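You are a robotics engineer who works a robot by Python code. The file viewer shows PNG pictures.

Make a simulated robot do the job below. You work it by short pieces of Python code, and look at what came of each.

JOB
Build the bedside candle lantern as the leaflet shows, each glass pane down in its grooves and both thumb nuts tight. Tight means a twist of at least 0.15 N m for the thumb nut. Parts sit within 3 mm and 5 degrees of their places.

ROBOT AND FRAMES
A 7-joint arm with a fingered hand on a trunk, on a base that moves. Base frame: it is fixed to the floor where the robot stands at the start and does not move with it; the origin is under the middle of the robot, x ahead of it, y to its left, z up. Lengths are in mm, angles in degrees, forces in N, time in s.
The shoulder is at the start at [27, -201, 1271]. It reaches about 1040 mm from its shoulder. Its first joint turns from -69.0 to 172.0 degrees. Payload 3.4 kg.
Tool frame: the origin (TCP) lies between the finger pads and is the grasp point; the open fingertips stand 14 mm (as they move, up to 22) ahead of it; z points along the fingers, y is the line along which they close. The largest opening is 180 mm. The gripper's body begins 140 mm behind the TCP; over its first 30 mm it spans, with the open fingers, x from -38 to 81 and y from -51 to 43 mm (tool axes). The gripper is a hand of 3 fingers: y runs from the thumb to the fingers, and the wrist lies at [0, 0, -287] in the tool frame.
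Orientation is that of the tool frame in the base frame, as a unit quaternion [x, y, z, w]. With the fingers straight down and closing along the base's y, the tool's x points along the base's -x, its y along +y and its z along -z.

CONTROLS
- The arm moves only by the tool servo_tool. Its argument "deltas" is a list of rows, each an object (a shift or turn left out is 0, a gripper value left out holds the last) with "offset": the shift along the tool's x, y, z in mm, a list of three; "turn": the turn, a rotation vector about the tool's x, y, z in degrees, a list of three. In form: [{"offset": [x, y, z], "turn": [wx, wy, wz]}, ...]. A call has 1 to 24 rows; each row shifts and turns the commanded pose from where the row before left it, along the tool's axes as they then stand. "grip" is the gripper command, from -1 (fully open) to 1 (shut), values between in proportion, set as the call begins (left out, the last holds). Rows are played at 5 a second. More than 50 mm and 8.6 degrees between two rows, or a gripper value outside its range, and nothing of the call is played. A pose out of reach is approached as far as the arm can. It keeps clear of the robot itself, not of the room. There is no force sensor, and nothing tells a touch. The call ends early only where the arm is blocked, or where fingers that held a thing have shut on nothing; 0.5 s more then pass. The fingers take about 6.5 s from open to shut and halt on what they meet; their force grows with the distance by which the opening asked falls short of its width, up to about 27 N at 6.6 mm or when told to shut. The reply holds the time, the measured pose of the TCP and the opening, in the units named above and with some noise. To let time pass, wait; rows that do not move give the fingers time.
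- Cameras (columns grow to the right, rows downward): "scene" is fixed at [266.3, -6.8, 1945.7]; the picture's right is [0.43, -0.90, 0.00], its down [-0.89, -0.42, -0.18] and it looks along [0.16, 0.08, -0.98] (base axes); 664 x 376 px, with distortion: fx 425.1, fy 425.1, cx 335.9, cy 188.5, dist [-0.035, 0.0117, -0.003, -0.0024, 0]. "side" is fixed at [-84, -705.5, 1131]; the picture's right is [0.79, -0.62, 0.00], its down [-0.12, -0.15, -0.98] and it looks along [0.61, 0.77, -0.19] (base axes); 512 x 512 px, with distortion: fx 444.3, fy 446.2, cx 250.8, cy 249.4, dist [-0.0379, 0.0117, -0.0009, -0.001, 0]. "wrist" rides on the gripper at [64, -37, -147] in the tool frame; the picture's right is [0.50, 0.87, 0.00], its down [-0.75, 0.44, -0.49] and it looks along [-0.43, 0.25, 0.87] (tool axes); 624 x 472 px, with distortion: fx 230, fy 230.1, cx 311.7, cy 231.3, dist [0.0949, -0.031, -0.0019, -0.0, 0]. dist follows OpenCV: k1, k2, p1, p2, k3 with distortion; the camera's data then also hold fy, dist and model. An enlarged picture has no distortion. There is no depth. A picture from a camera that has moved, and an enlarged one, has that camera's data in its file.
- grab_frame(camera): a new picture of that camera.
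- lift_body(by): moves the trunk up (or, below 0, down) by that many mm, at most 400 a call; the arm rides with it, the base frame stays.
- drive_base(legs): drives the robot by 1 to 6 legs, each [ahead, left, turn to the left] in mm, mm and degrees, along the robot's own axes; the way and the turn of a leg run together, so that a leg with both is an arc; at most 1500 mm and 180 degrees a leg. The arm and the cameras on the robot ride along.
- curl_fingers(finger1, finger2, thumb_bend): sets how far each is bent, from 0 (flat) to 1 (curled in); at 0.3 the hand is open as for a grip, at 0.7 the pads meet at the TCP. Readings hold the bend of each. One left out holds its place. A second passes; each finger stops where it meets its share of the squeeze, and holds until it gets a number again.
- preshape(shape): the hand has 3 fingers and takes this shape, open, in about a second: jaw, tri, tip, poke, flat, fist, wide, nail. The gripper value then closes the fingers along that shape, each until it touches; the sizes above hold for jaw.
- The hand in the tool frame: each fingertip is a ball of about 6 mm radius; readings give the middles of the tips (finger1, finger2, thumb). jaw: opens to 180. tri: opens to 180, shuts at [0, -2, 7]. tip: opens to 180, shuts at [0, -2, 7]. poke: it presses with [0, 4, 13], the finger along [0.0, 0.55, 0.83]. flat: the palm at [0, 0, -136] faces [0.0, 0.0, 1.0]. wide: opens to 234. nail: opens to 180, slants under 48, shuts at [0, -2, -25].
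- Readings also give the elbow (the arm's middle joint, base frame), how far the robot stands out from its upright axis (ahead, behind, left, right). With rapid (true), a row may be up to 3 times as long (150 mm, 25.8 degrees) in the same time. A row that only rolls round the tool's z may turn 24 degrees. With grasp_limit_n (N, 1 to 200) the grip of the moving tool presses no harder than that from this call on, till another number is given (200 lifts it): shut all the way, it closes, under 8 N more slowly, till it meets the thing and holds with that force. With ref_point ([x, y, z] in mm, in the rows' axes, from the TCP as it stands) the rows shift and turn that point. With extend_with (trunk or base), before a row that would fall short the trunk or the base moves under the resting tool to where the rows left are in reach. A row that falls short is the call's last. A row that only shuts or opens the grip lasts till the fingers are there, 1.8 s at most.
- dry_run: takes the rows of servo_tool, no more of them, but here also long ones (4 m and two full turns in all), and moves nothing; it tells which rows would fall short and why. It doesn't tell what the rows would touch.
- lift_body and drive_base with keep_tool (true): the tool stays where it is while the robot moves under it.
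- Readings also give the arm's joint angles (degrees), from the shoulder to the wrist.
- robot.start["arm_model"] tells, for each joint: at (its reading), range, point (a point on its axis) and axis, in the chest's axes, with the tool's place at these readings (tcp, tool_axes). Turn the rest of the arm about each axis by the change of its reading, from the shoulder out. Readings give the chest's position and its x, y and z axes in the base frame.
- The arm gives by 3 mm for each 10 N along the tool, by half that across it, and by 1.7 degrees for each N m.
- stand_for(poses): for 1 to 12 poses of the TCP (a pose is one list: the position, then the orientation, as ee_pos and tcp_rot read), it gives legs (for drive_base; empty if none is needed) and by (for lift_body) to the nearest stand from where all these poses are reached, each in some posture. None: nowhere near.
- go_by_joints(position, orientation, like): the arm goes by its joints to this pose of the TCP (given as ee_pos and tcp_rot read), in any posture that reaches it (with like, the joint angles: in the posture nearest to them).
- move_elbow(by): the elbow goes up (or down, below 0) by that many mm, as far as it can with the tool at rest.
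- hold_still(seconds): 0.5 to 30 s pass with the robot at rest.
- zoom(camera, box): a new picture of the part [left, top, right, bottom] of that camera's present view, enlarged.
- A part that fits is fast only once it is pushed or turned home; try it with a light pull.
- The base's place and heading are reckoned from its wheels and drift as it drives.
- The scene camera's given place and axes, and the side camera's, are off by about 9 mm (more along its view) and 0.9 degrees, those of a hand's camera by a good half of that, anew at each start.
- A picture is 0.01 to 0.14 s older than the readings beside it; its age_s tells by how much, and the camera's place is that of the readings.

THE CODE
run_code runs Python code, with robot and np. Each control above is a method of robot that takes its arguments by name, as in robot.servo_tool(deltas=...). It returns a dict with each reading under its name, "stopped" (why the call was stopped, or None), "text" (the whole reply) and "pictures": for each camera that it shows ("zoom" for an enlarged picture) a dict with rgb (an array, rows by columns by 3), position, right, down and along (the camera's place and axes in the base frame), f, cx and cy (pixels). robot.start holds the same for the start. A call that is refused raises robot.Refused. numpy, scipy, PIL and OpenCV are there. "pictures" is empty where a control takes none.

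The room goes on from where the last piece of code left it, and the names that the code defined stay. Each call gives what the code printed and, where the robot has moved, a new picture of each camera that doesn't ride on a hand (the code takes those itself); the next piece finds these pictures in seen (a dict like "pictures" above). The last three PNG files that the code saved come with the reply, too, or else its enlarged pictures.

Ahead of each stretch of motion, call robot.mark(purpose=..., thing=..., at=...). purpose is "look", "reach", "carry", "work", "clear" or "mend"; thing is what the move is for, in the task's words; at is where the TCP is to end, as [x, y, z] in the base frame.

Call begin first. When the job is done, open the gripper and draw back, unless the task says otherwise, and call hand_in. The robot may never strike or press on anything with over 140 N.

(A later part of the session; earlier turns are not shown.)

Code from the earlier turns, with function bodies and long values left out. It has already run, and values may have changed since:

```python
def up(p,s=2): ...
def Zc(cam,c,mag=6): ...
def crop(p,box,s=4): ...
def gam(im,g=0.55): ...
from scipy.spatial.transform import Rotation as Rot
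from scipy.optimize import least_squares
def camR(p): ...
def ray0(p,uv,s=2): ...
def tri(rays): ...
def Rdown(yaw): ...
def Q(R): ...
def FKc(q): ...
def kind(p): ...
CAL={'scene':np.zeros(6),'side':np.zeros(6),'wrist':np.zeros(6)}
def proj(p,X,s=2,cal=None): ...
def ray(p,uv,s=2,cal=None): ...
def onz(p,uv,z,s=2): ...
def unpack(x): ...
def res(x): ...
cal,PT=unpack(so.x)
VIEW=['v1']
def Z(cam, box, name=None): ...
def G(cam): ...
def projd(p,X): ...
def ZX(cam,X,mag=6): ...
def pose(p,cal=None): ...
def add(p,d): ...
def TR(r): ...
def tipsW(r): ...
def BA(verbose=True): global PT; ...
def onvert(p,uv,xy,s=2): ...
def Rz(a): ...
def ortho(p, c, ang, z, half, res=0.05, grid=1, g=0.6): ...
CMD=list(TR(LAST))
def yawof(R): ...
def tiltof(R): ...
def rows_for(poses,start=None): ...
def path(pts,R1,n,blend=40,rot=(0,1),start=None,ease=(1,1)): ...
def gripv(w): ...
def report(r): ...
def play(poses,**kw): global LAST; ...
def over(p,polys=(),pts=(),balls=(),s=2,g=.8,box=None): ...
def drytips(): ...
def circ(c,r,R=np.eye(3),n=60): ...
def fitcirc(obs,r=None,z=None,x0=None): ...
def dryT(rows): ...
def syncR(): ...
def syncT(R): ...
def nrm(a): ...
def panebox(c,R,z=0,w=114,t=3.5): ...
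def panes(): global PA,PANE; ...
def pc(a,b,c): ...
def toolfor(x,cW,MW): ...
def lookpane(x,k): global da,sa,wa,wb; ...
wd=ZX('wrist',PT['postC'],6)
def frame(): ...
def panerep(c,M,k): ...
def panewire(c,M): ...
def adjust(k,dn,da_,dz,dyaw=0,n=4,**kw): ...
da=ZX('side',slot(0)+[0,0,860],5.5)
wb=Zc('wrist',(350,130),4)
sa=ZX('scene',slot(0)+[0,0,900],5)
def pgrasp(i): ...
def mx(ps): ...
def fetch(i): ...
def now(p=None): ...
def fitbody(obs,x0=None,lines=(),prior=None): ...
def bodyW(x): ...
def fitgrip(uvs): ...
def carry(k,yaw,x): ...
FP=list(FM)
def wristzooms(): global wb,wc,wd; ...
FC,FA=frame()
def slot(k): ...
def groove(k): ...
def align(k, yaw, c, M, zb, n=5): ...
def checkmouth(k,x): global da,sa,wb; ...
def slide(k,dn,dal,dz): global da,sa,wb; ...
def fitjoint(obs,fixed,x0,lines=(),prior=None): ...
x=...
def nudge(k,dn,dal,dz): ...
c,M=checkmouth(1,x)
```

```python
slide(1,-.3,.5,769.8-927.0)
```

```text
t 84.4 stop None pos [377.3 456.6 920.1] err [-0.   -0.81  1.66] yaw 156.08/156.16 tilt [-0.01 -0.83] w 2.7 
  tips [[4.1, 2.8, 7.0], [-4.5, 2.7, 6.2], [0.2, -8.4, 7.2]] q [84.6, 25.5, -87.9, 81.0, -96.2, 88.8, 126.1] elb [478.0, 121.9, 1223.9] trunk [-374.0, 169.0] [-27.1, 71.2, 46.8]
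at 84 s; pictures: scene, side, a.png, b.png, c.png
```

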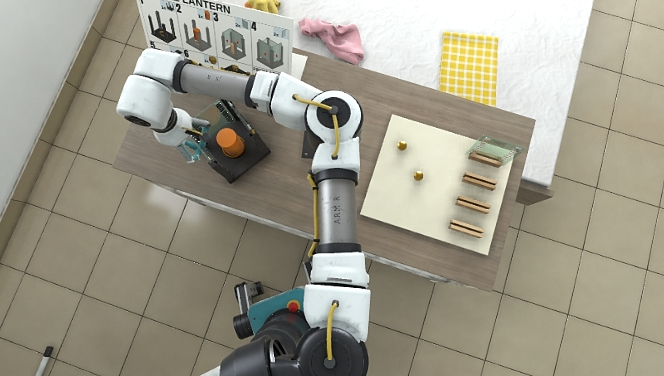

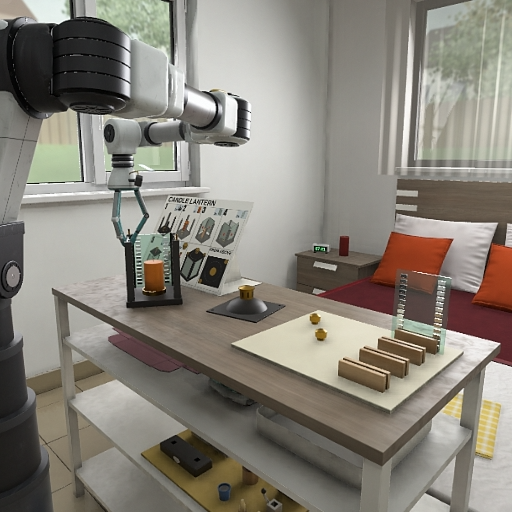

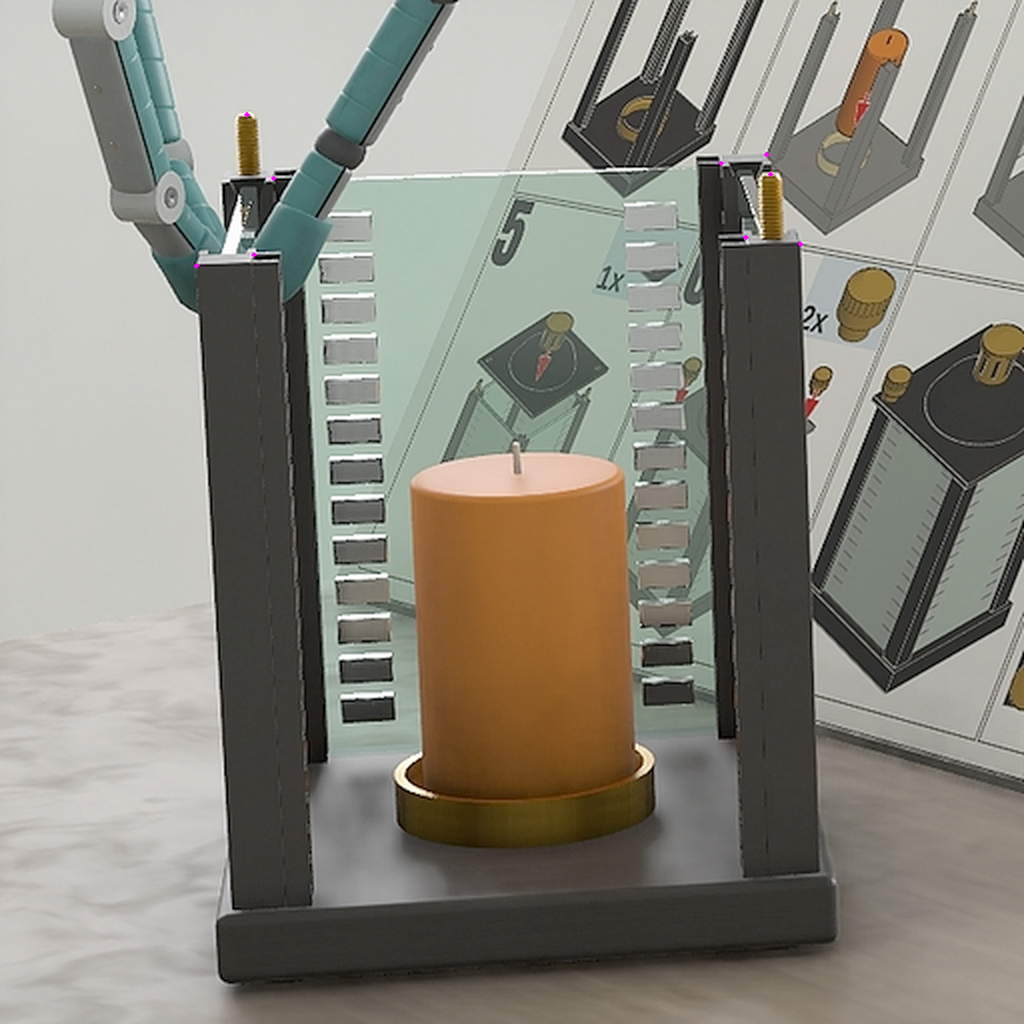

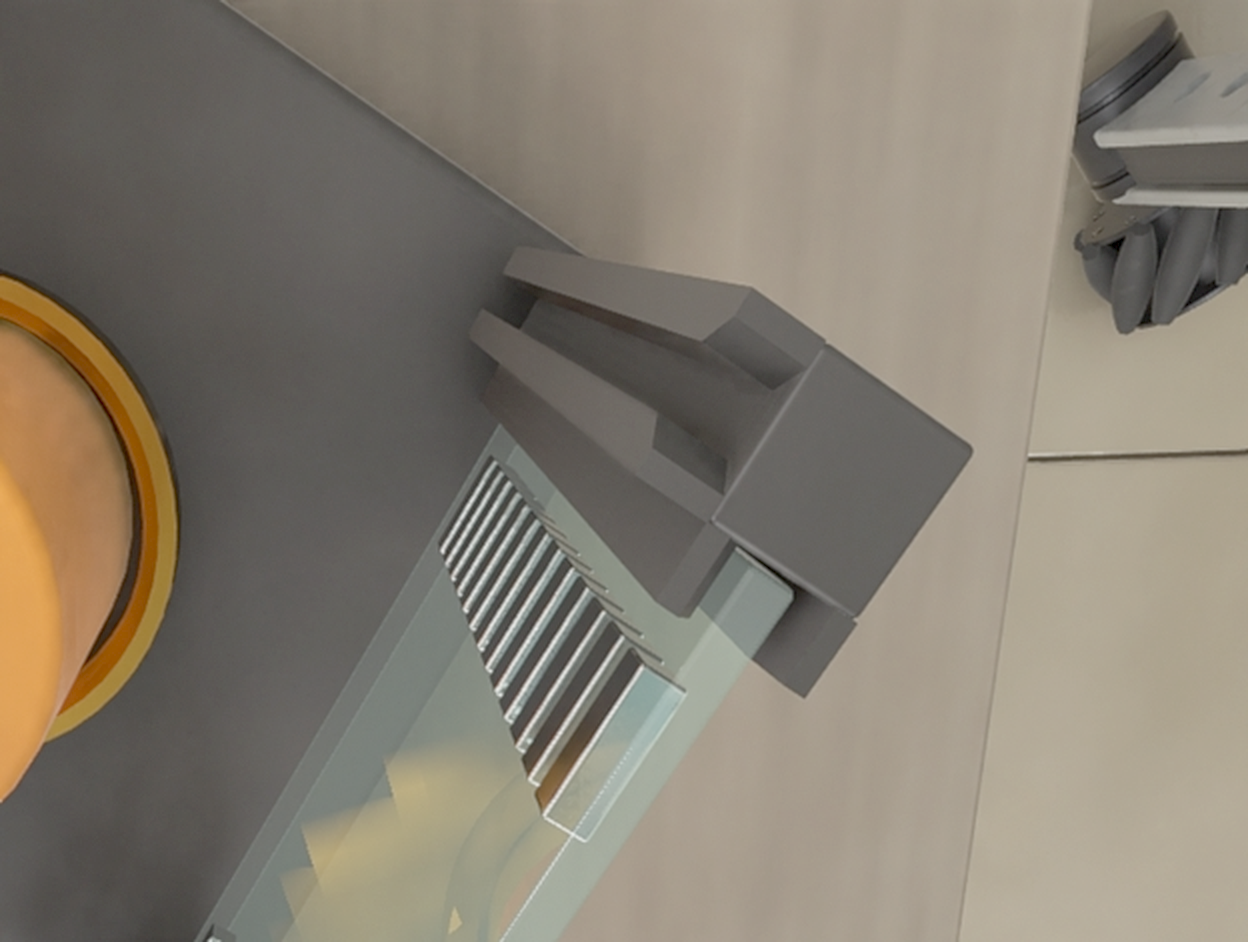

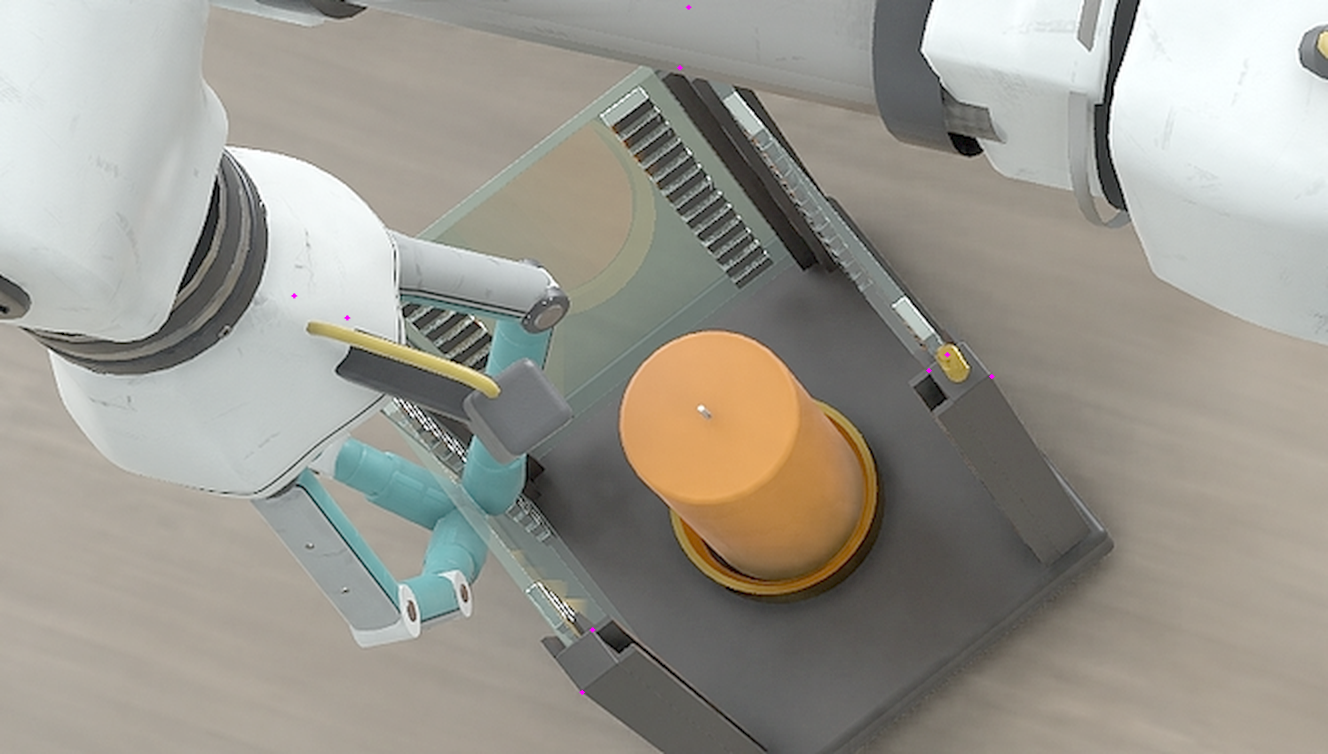

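```python
def sync():
    Rs=syncR();Ts=syncT(Rs);print('sync',Ts-CMD[0],round(yawof(Rs)-yawof(CMD[1]),2),tiltof(Rs)-tiltof(CMD[1]))
    CMD[0]=(CMD[0]+Ts)/2 if np.abs(Ts-CMD[0]).max()<.3 else Ts;CMD[1]=Rs
sync()
fetch(3)
```

```text
sync [0.32 0.03 0.31] 0.0 [0.01 0.05]
t 85.8 stop None pos [376.3 457.  918.4] err [-1.32 -0.44 -0.35] yaw 156.08/156.16 tilt [-0.01 -0.83] w 27.8 
  tips [[16.6, 9.7, 7.4], [-17.2, 10.1, 7.2], [0.0, -20.2, 7.3]] q [84.5, 25.5, -87.9, 80.9, -96.2, 88.8, 126.1] elb [478.0, 121.9, 1223.9] trunk [-374.0, 169.0] [-27.2, 71.2, 46.8]
(np.float64(48.6), np.float64(3.2))
t 91.0 stop None pos [ 716.5 -229.5  908.2] err [-0.91  0.08 -0.8 ] yaw 187.79/187.65 tilt [-0.24 -0.1 ] w 28.1 
  tips [[16.6, 9.7, 7.4], [-17.2, 10.1, 7.2], [0.0, -20.2, 7.3]] q [83.3, 101.7, -95.1, 70.2, -84.3, 78.2, 6.9] elb [380.6, -344.4, 1268.2] trunk [-374.0, 169.0] [-27.2, 71.2, 46.8]
at 91 s; pictures: scene, side, a.png, b.png
```

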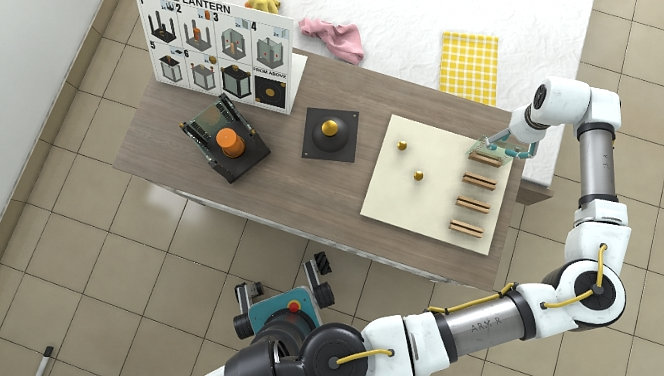

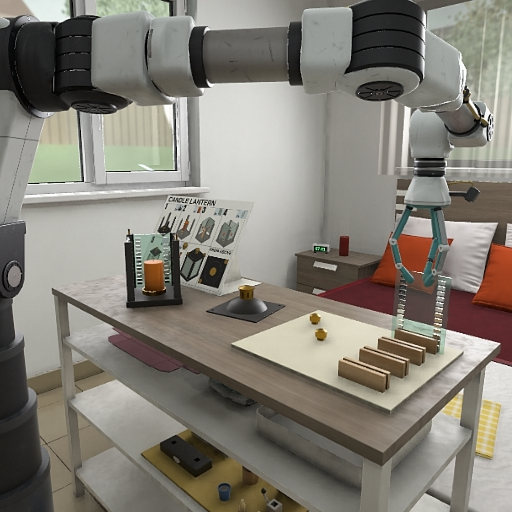

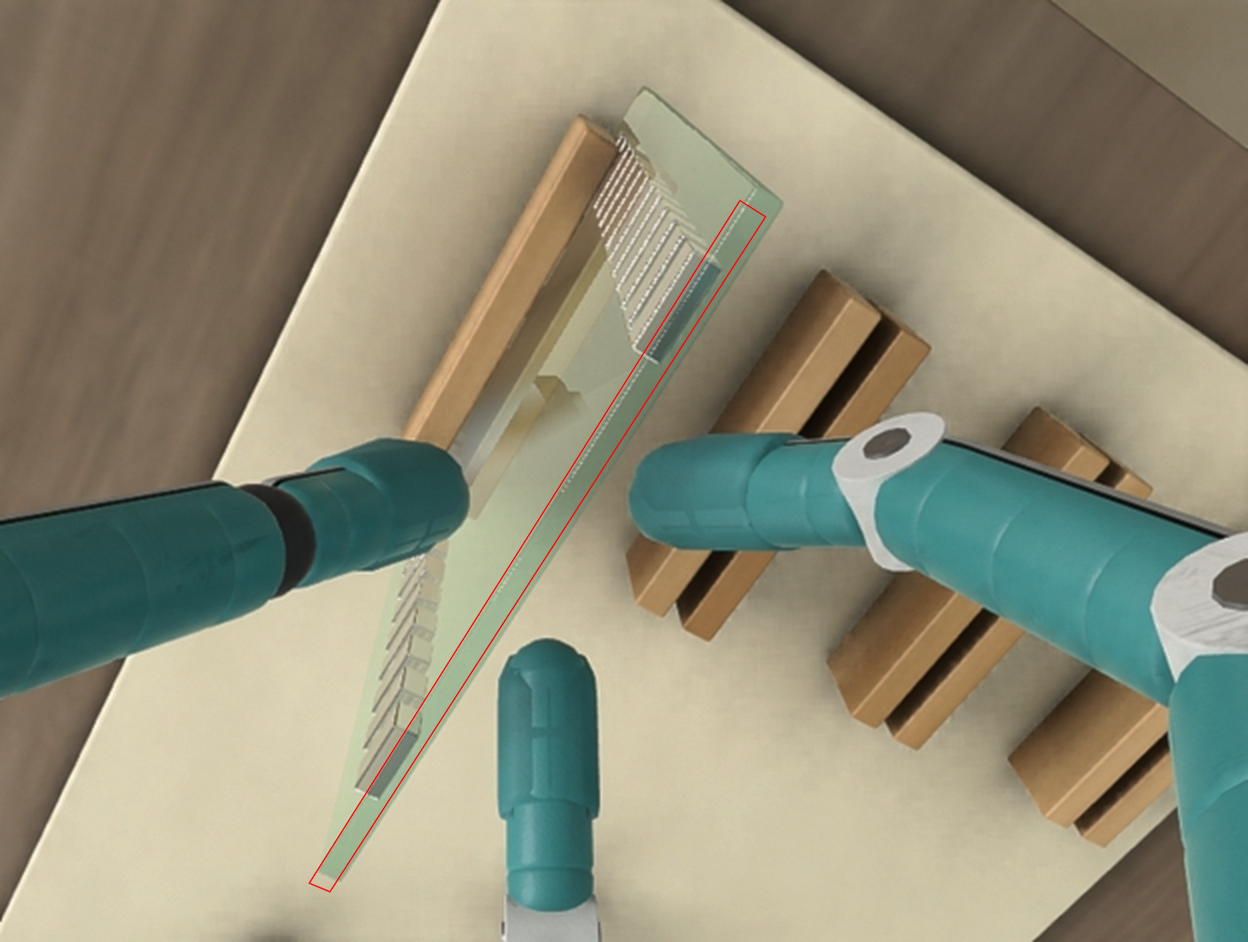

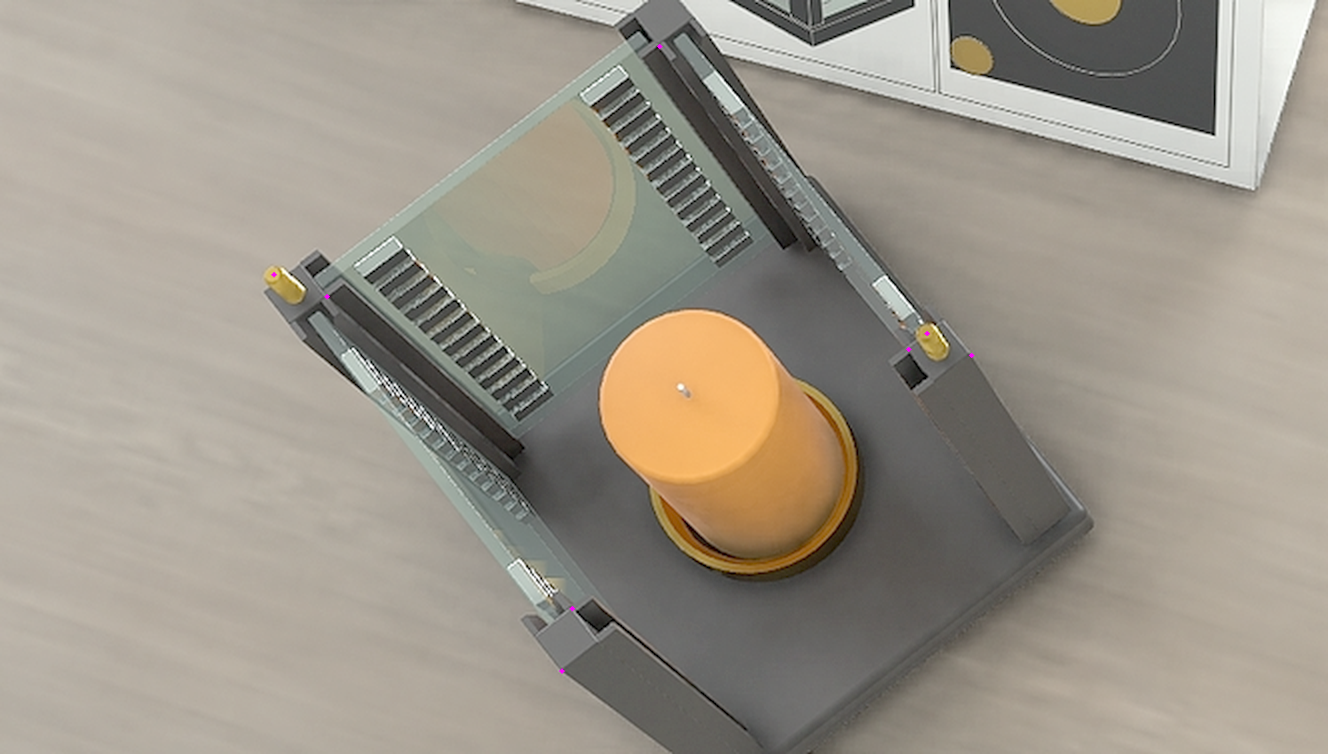

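```python
r=play([tuple(CMD)],grip=1,grasp_limit_n=15)
wa=Zc('wrist',(335,195),2.5);over(wa,g=1.2).save('a.png')
sRoof=ZX('scene',[597,200,770],6);dRoof=ZX('side',[597,200,780],6);sNut=ZX('scene',[615,-45,775],6);dNut=ZX('side',[615,-45,775],6)
over(sRoof,g=.7).save('b.png');over(dRoof,g=.7).save('c.png')
```

```text
t 93.1 stop None pos [ 716.9 -230.2  907.5] err [-0.51 -0.62 -1.5 ] yaw 187.54/187.65 tilt [-0.06 -0.25] w 5.7 
  tips [[3.0, 3.4, 6.2], [-3.1, 2.5, 6.6], [0.0, -8.2, 5.6]] q [83.2, 101.8, -95.2, 70.3, -84.3, 78.0, 7.0] elb [382.0, -346.6, 1270.7] trunk [-374.0, 169.0] [-27.1, 71.2, 46.8]
at 93 s; pictures: scene, side, a.png, b.png, c.png
```

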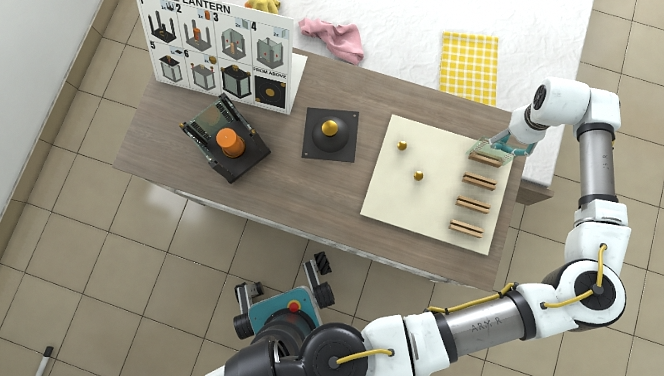

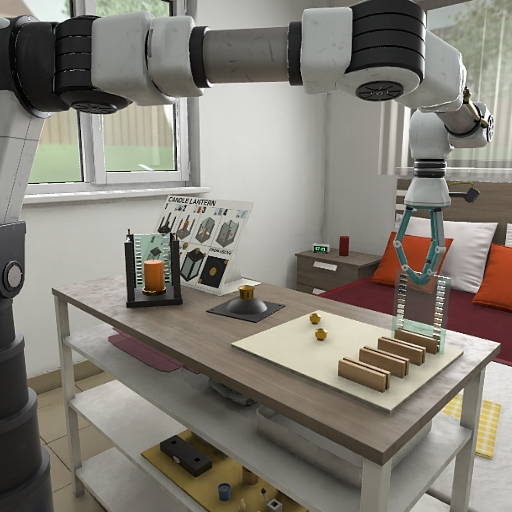

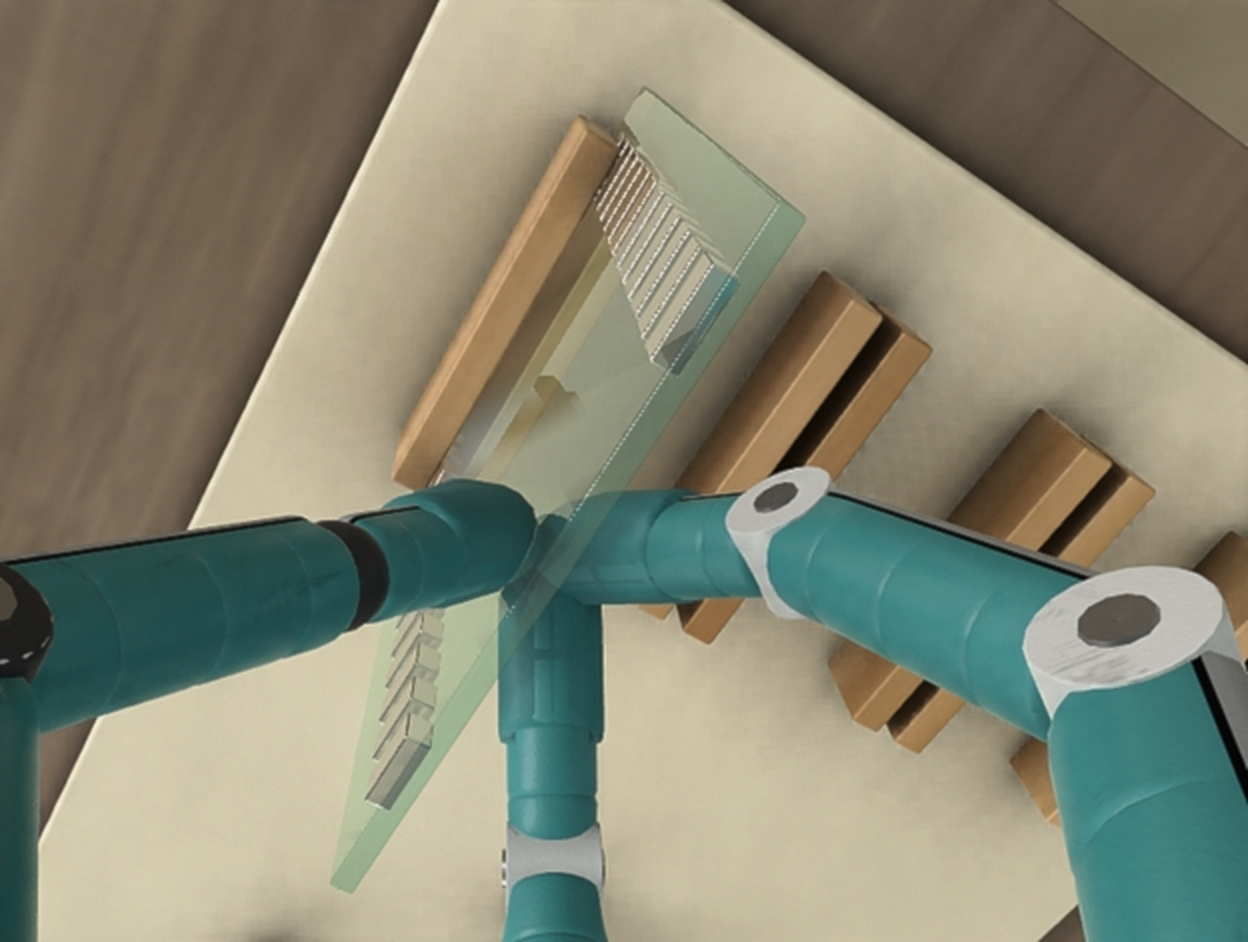

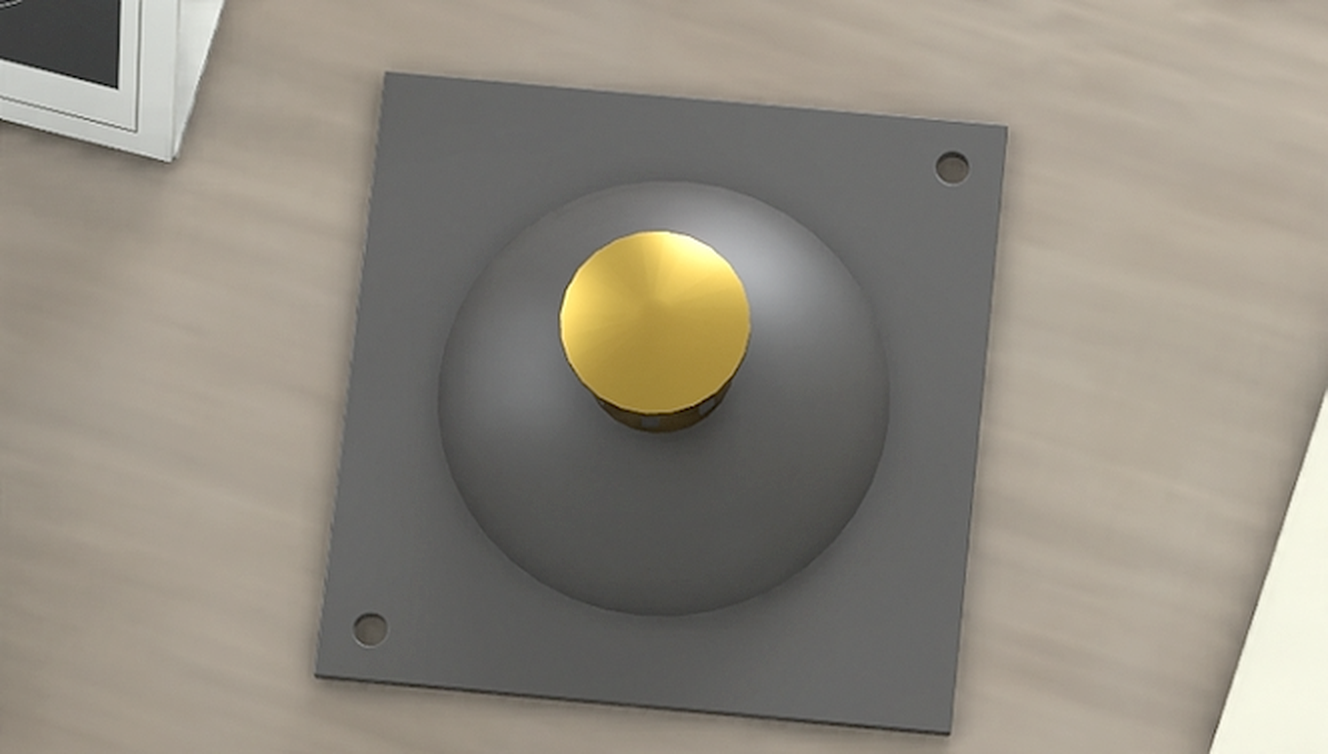

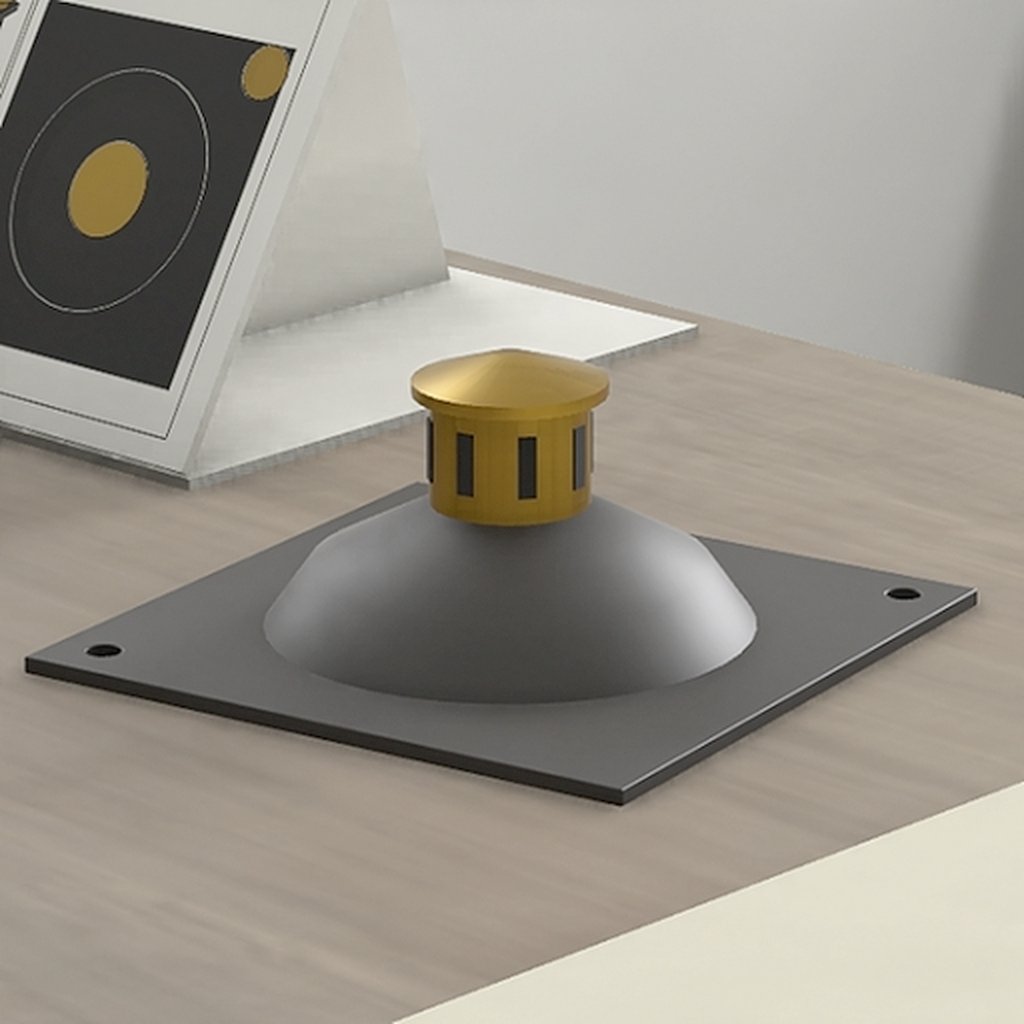

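```python
x,c,M=fitgrip([(781,200),(807,217),(330,884),(351,894),(644,86)])
r=carry(2,FA+180,x)
lookpane(x,2)
```

```text
in tool [ 0.57 -3.36 -8.94 -0.23 -0.19  0.47] sd [0.09 0.09 0.2  0.11 0.09 0.09] res [ 0.3  0.2 -0.4 -0.   0.3  0.3 -0.  -0.9 -0.1  0.2  0.2 -0.7 -1.  -0.1 -0.2  0.3] now-cmd [-0.16  0.18 -1.6 ]
(np.float64(43.4), np.float64(7.6))
t 98.8 stop None pos [ 409.8  369.  1086.3] err [-0.34  0.89  1.75] yaw 245.76/245.70 tilt [0.21 0.42] w 5.7 
  tips [[3.0, 3.4, 6.2], [-3.1, 2.5, 6.6], [0.0, -8.2, 5.6]] q [100.7, 39.1, -86.0, 93.6, -82.7, 99.2, 36.3] elb [507.7, 31.7, 1311.2] trunk [-374.0, 169.0] [-27.1, 71.2, 46.8]
wa {(1, -1, 0): [781.0, 200.0], (1, 1, 0): [807.0, 217.0], (-1, -1, 0): [330.0, 884.0], (-1, 1, 0): [351.0, 893.0], (1, -1, 1): [644.0, 86.0], (1, 1, 1): [657.0, 95.0], (-1, -1, 1): [410.0, 491.0], (-1, 1, 1): [421.0, 497.0]}
da {(1, -1, 0): [746.0, 140.0], (1, 1, 0): [747.0, 141.0], (-1, -1, 0): [249.0, 142.0], (-1, 1, 0): [248.0, 143.0], (1, -1, 1): [766.0, 794.0], (1, 1, 1): [767.0, 796.0], (-1, -1, 1): [283.0, 810.0], (-1, 1, 1): [282.0, 812.0]}
sa {(1, -1, 0): [720.0, -44.0], (1, 1, 0): [732.0, -30.0], (-1, -1, 0): [196.0, 353.0], (-1, 1, 0): [207.0, 368.0], (1, -1, 1): [914.0, 235.0], (1, 1, 1): [925.0, 248.0], (-1, -1, 1): [470.0, 577.0], (-1, 1, 1): [481.0, 589.0]}
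at 99 s; pictures: scene, side, a.png, b.png, c.png
```

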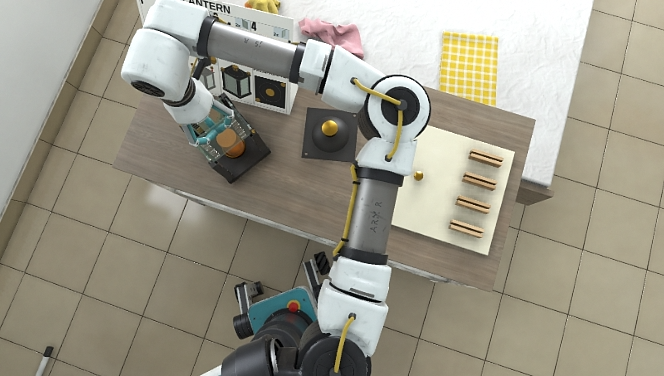

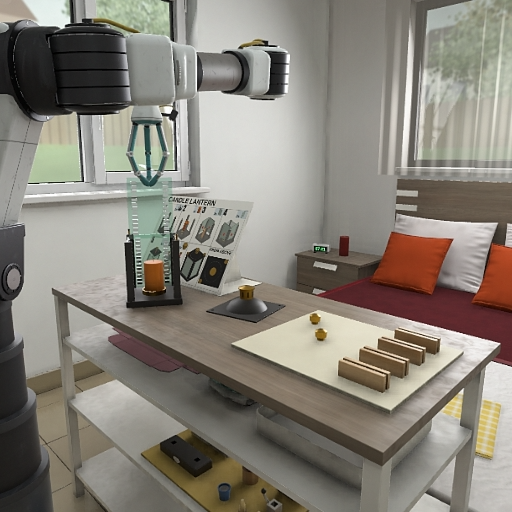

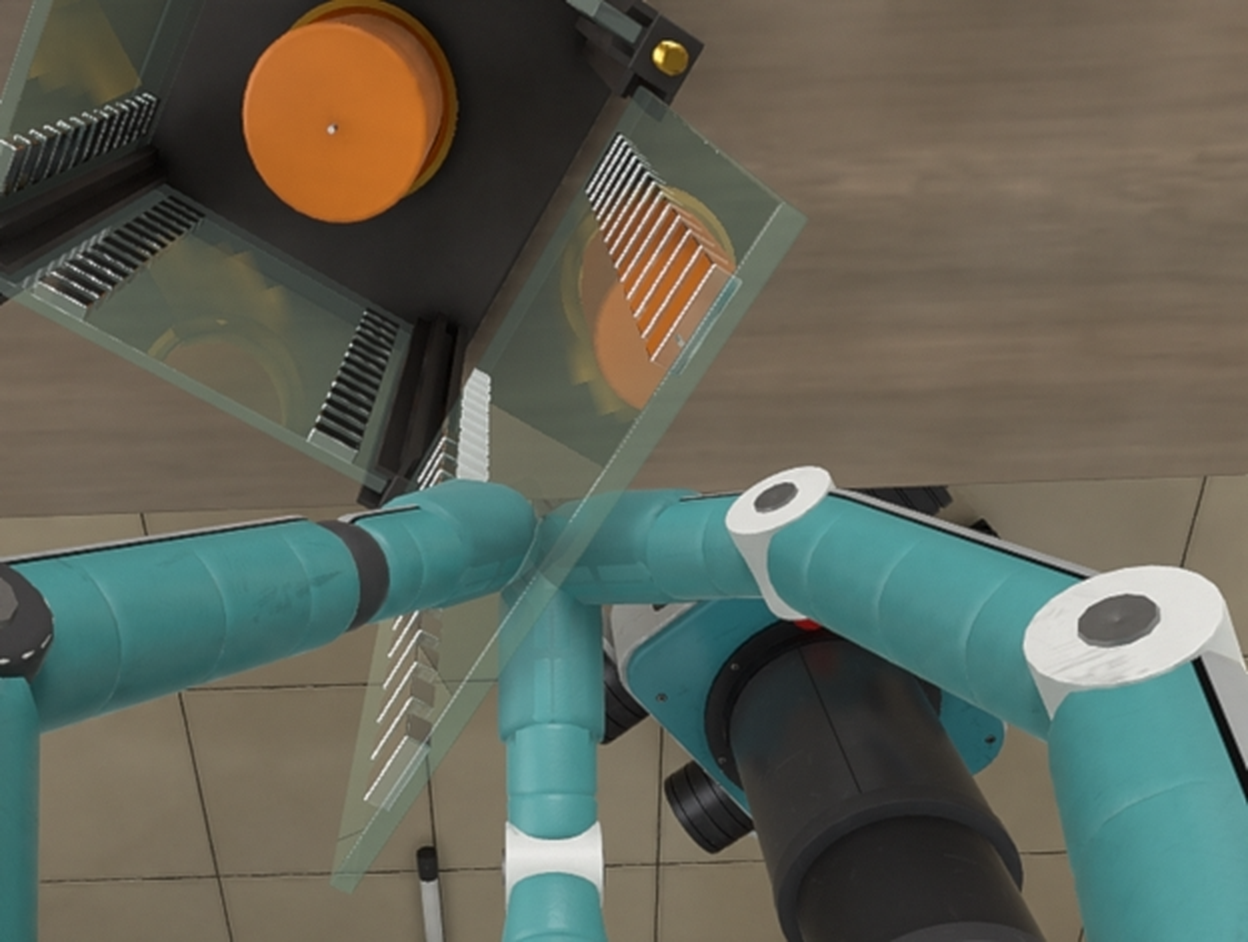

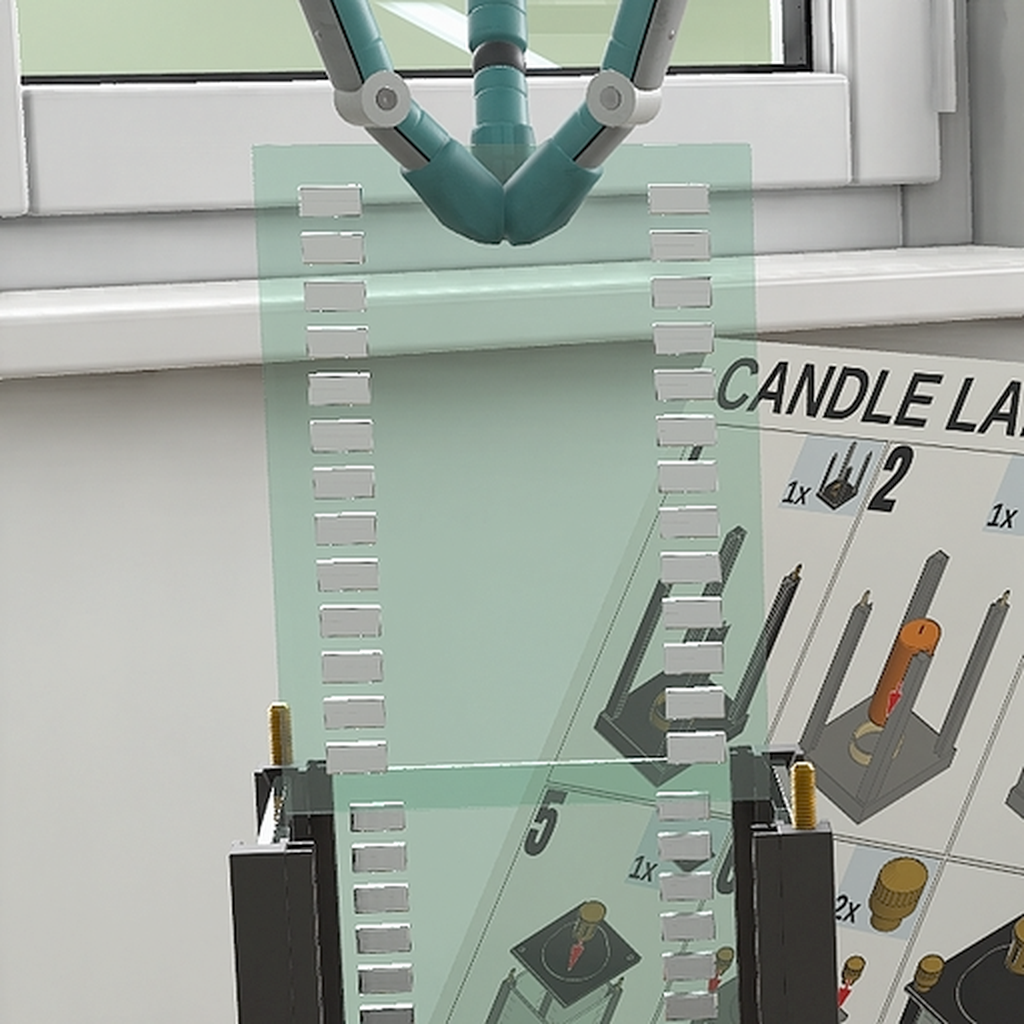

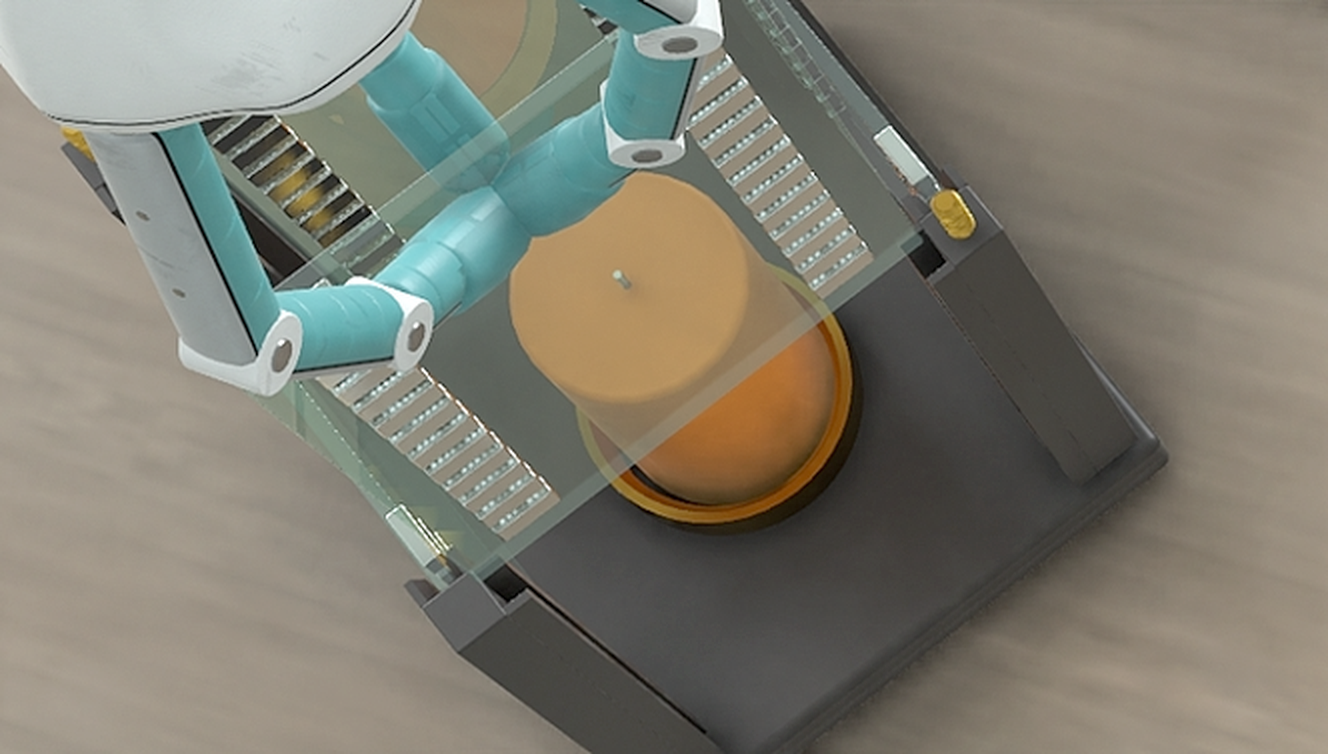

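```python
wb=Zc('wrist',(345,138),6);over(wb,pts=[PT[k] for k in FP],g=.6).save('a.png');print({k:proj(wb,PT[k]) for k in ['studB','inB','outB']})
```

```text
{'studB': array([615.09, 159.83]), 'inB': array([506.28, 175.23]), 'outB': array([687.04, 124.31])}
at 99 s; pictures: a.png
```

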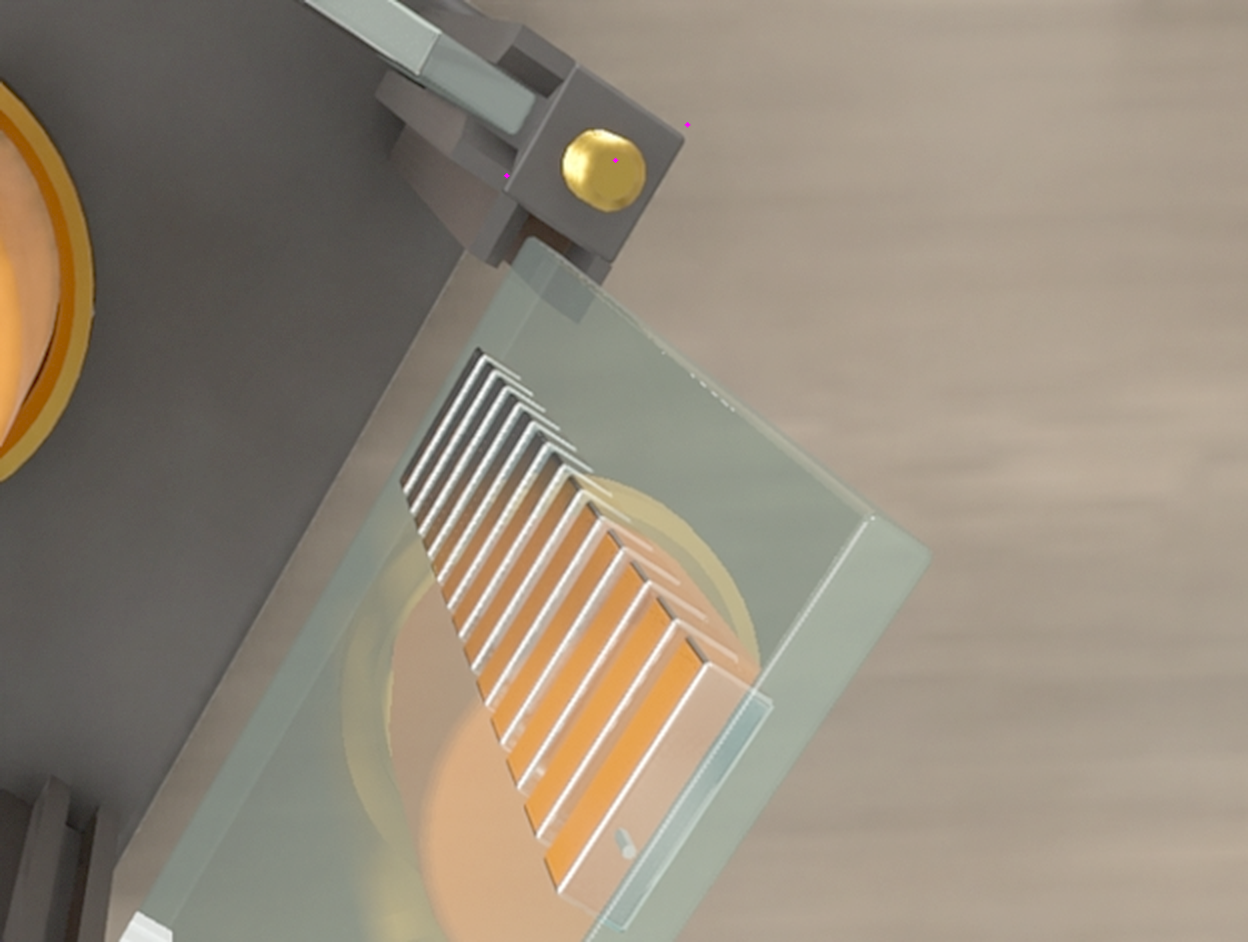

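```python
x,c,M=fitjoint([(wb,pc(1,-1,0),(871,513)),(wb,pc(1,1,0),(934,553)),(wb,pc(1,-1,1),(530,235)),(wa,pc(-1,-1,0),(329,884)),(wa,pc(-1,1,0),(350,894)),(da,pc(-1,1,0),(251,146)),(da,pc(1,1,0),(750,144)),(da,pc(-1,1,1),(285,815)),(da,pc(1,1,1),(770,800))],[(wb,'studB',(610,174)),(wb,'inB',(505,191)),(wb,'outB',(685,139))],x,lines=[(sa,pc(-1,1,1),pc(1,1,1),(600,492)),(sa,pc(-1,1,1),pc(1,1,1),(880,276))])
panerep(c,M,2)
```

```text
in tool [ 1.32 -3.42 -8.09  0.23 -0.18  0.63] view [ 0.44 -0.03 -0.64 -0.02 -0.14  0.04] sd [0.15 0.32 0.14 0.12 0.07 0.13] res [ 0.6  0.  -0.9  0.1 -0.1  0.5  0.4  0.3  0.2 -0.3  0.7  0.6  0.   0.5  0.7 -0.5 -0.1 -1.   1.2  0.2 -0.6 -0.9 -0.3 -0.2  0.5 -0.6  0.4 -0.  -0.6
 -0.1 -1.2  0.4] true-cmd [-0.6   0.2   2.07]
(normal out, along, z) top [   0.15   -0.27 1095.37] bottom [ -1.14  -0.68 937.88] corners [ -0.94  56.32 937.73] [ -1.34 -57.68 938.03] yaw 179.7980737093252
at 99 s; pictures: none, as the robot has not moved
```

```python
d=Rz(FA+180)@[.7,.55,0]
r=play([(CMD[0]+d*f+[0,0,-9.4*g],CMD[1]) for f,g in [(.45,.12),(.9,.33),(1,.58),(1,.83),(1,1)]])
c,M=checkmouth(2,x)
```

```text
t 100.2 stop None pos [ 411.4  368.4 1076.8] err [1.05 1.16 1.65] yaw 245.76/245.70 tilt [0.21 0.42] w 5.7 
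  tips [[3.0, 3.4, 6.2], [-3.1, 2.5, 6.6], [0.0, -8.2, 5.6]] q [99.8, 39.5, -86.3, 94.2, -83.4, 98.3, 36.4] elb [509.0, 29.9, 1313.3] trunk [-369.0, 173.0] [-27.2, 71.2, 46.8]
(normal out, along, z) top [   0.43    0.48 1083.77] bottom [ -0.82   0.2  926.27] corners [ -0.64  57.2  926.17] [ -1.01 -56.8  926.38] yaw 179.8140984820713
at 100 s; pictures: scene, side, a.png, b.png, c.png
```

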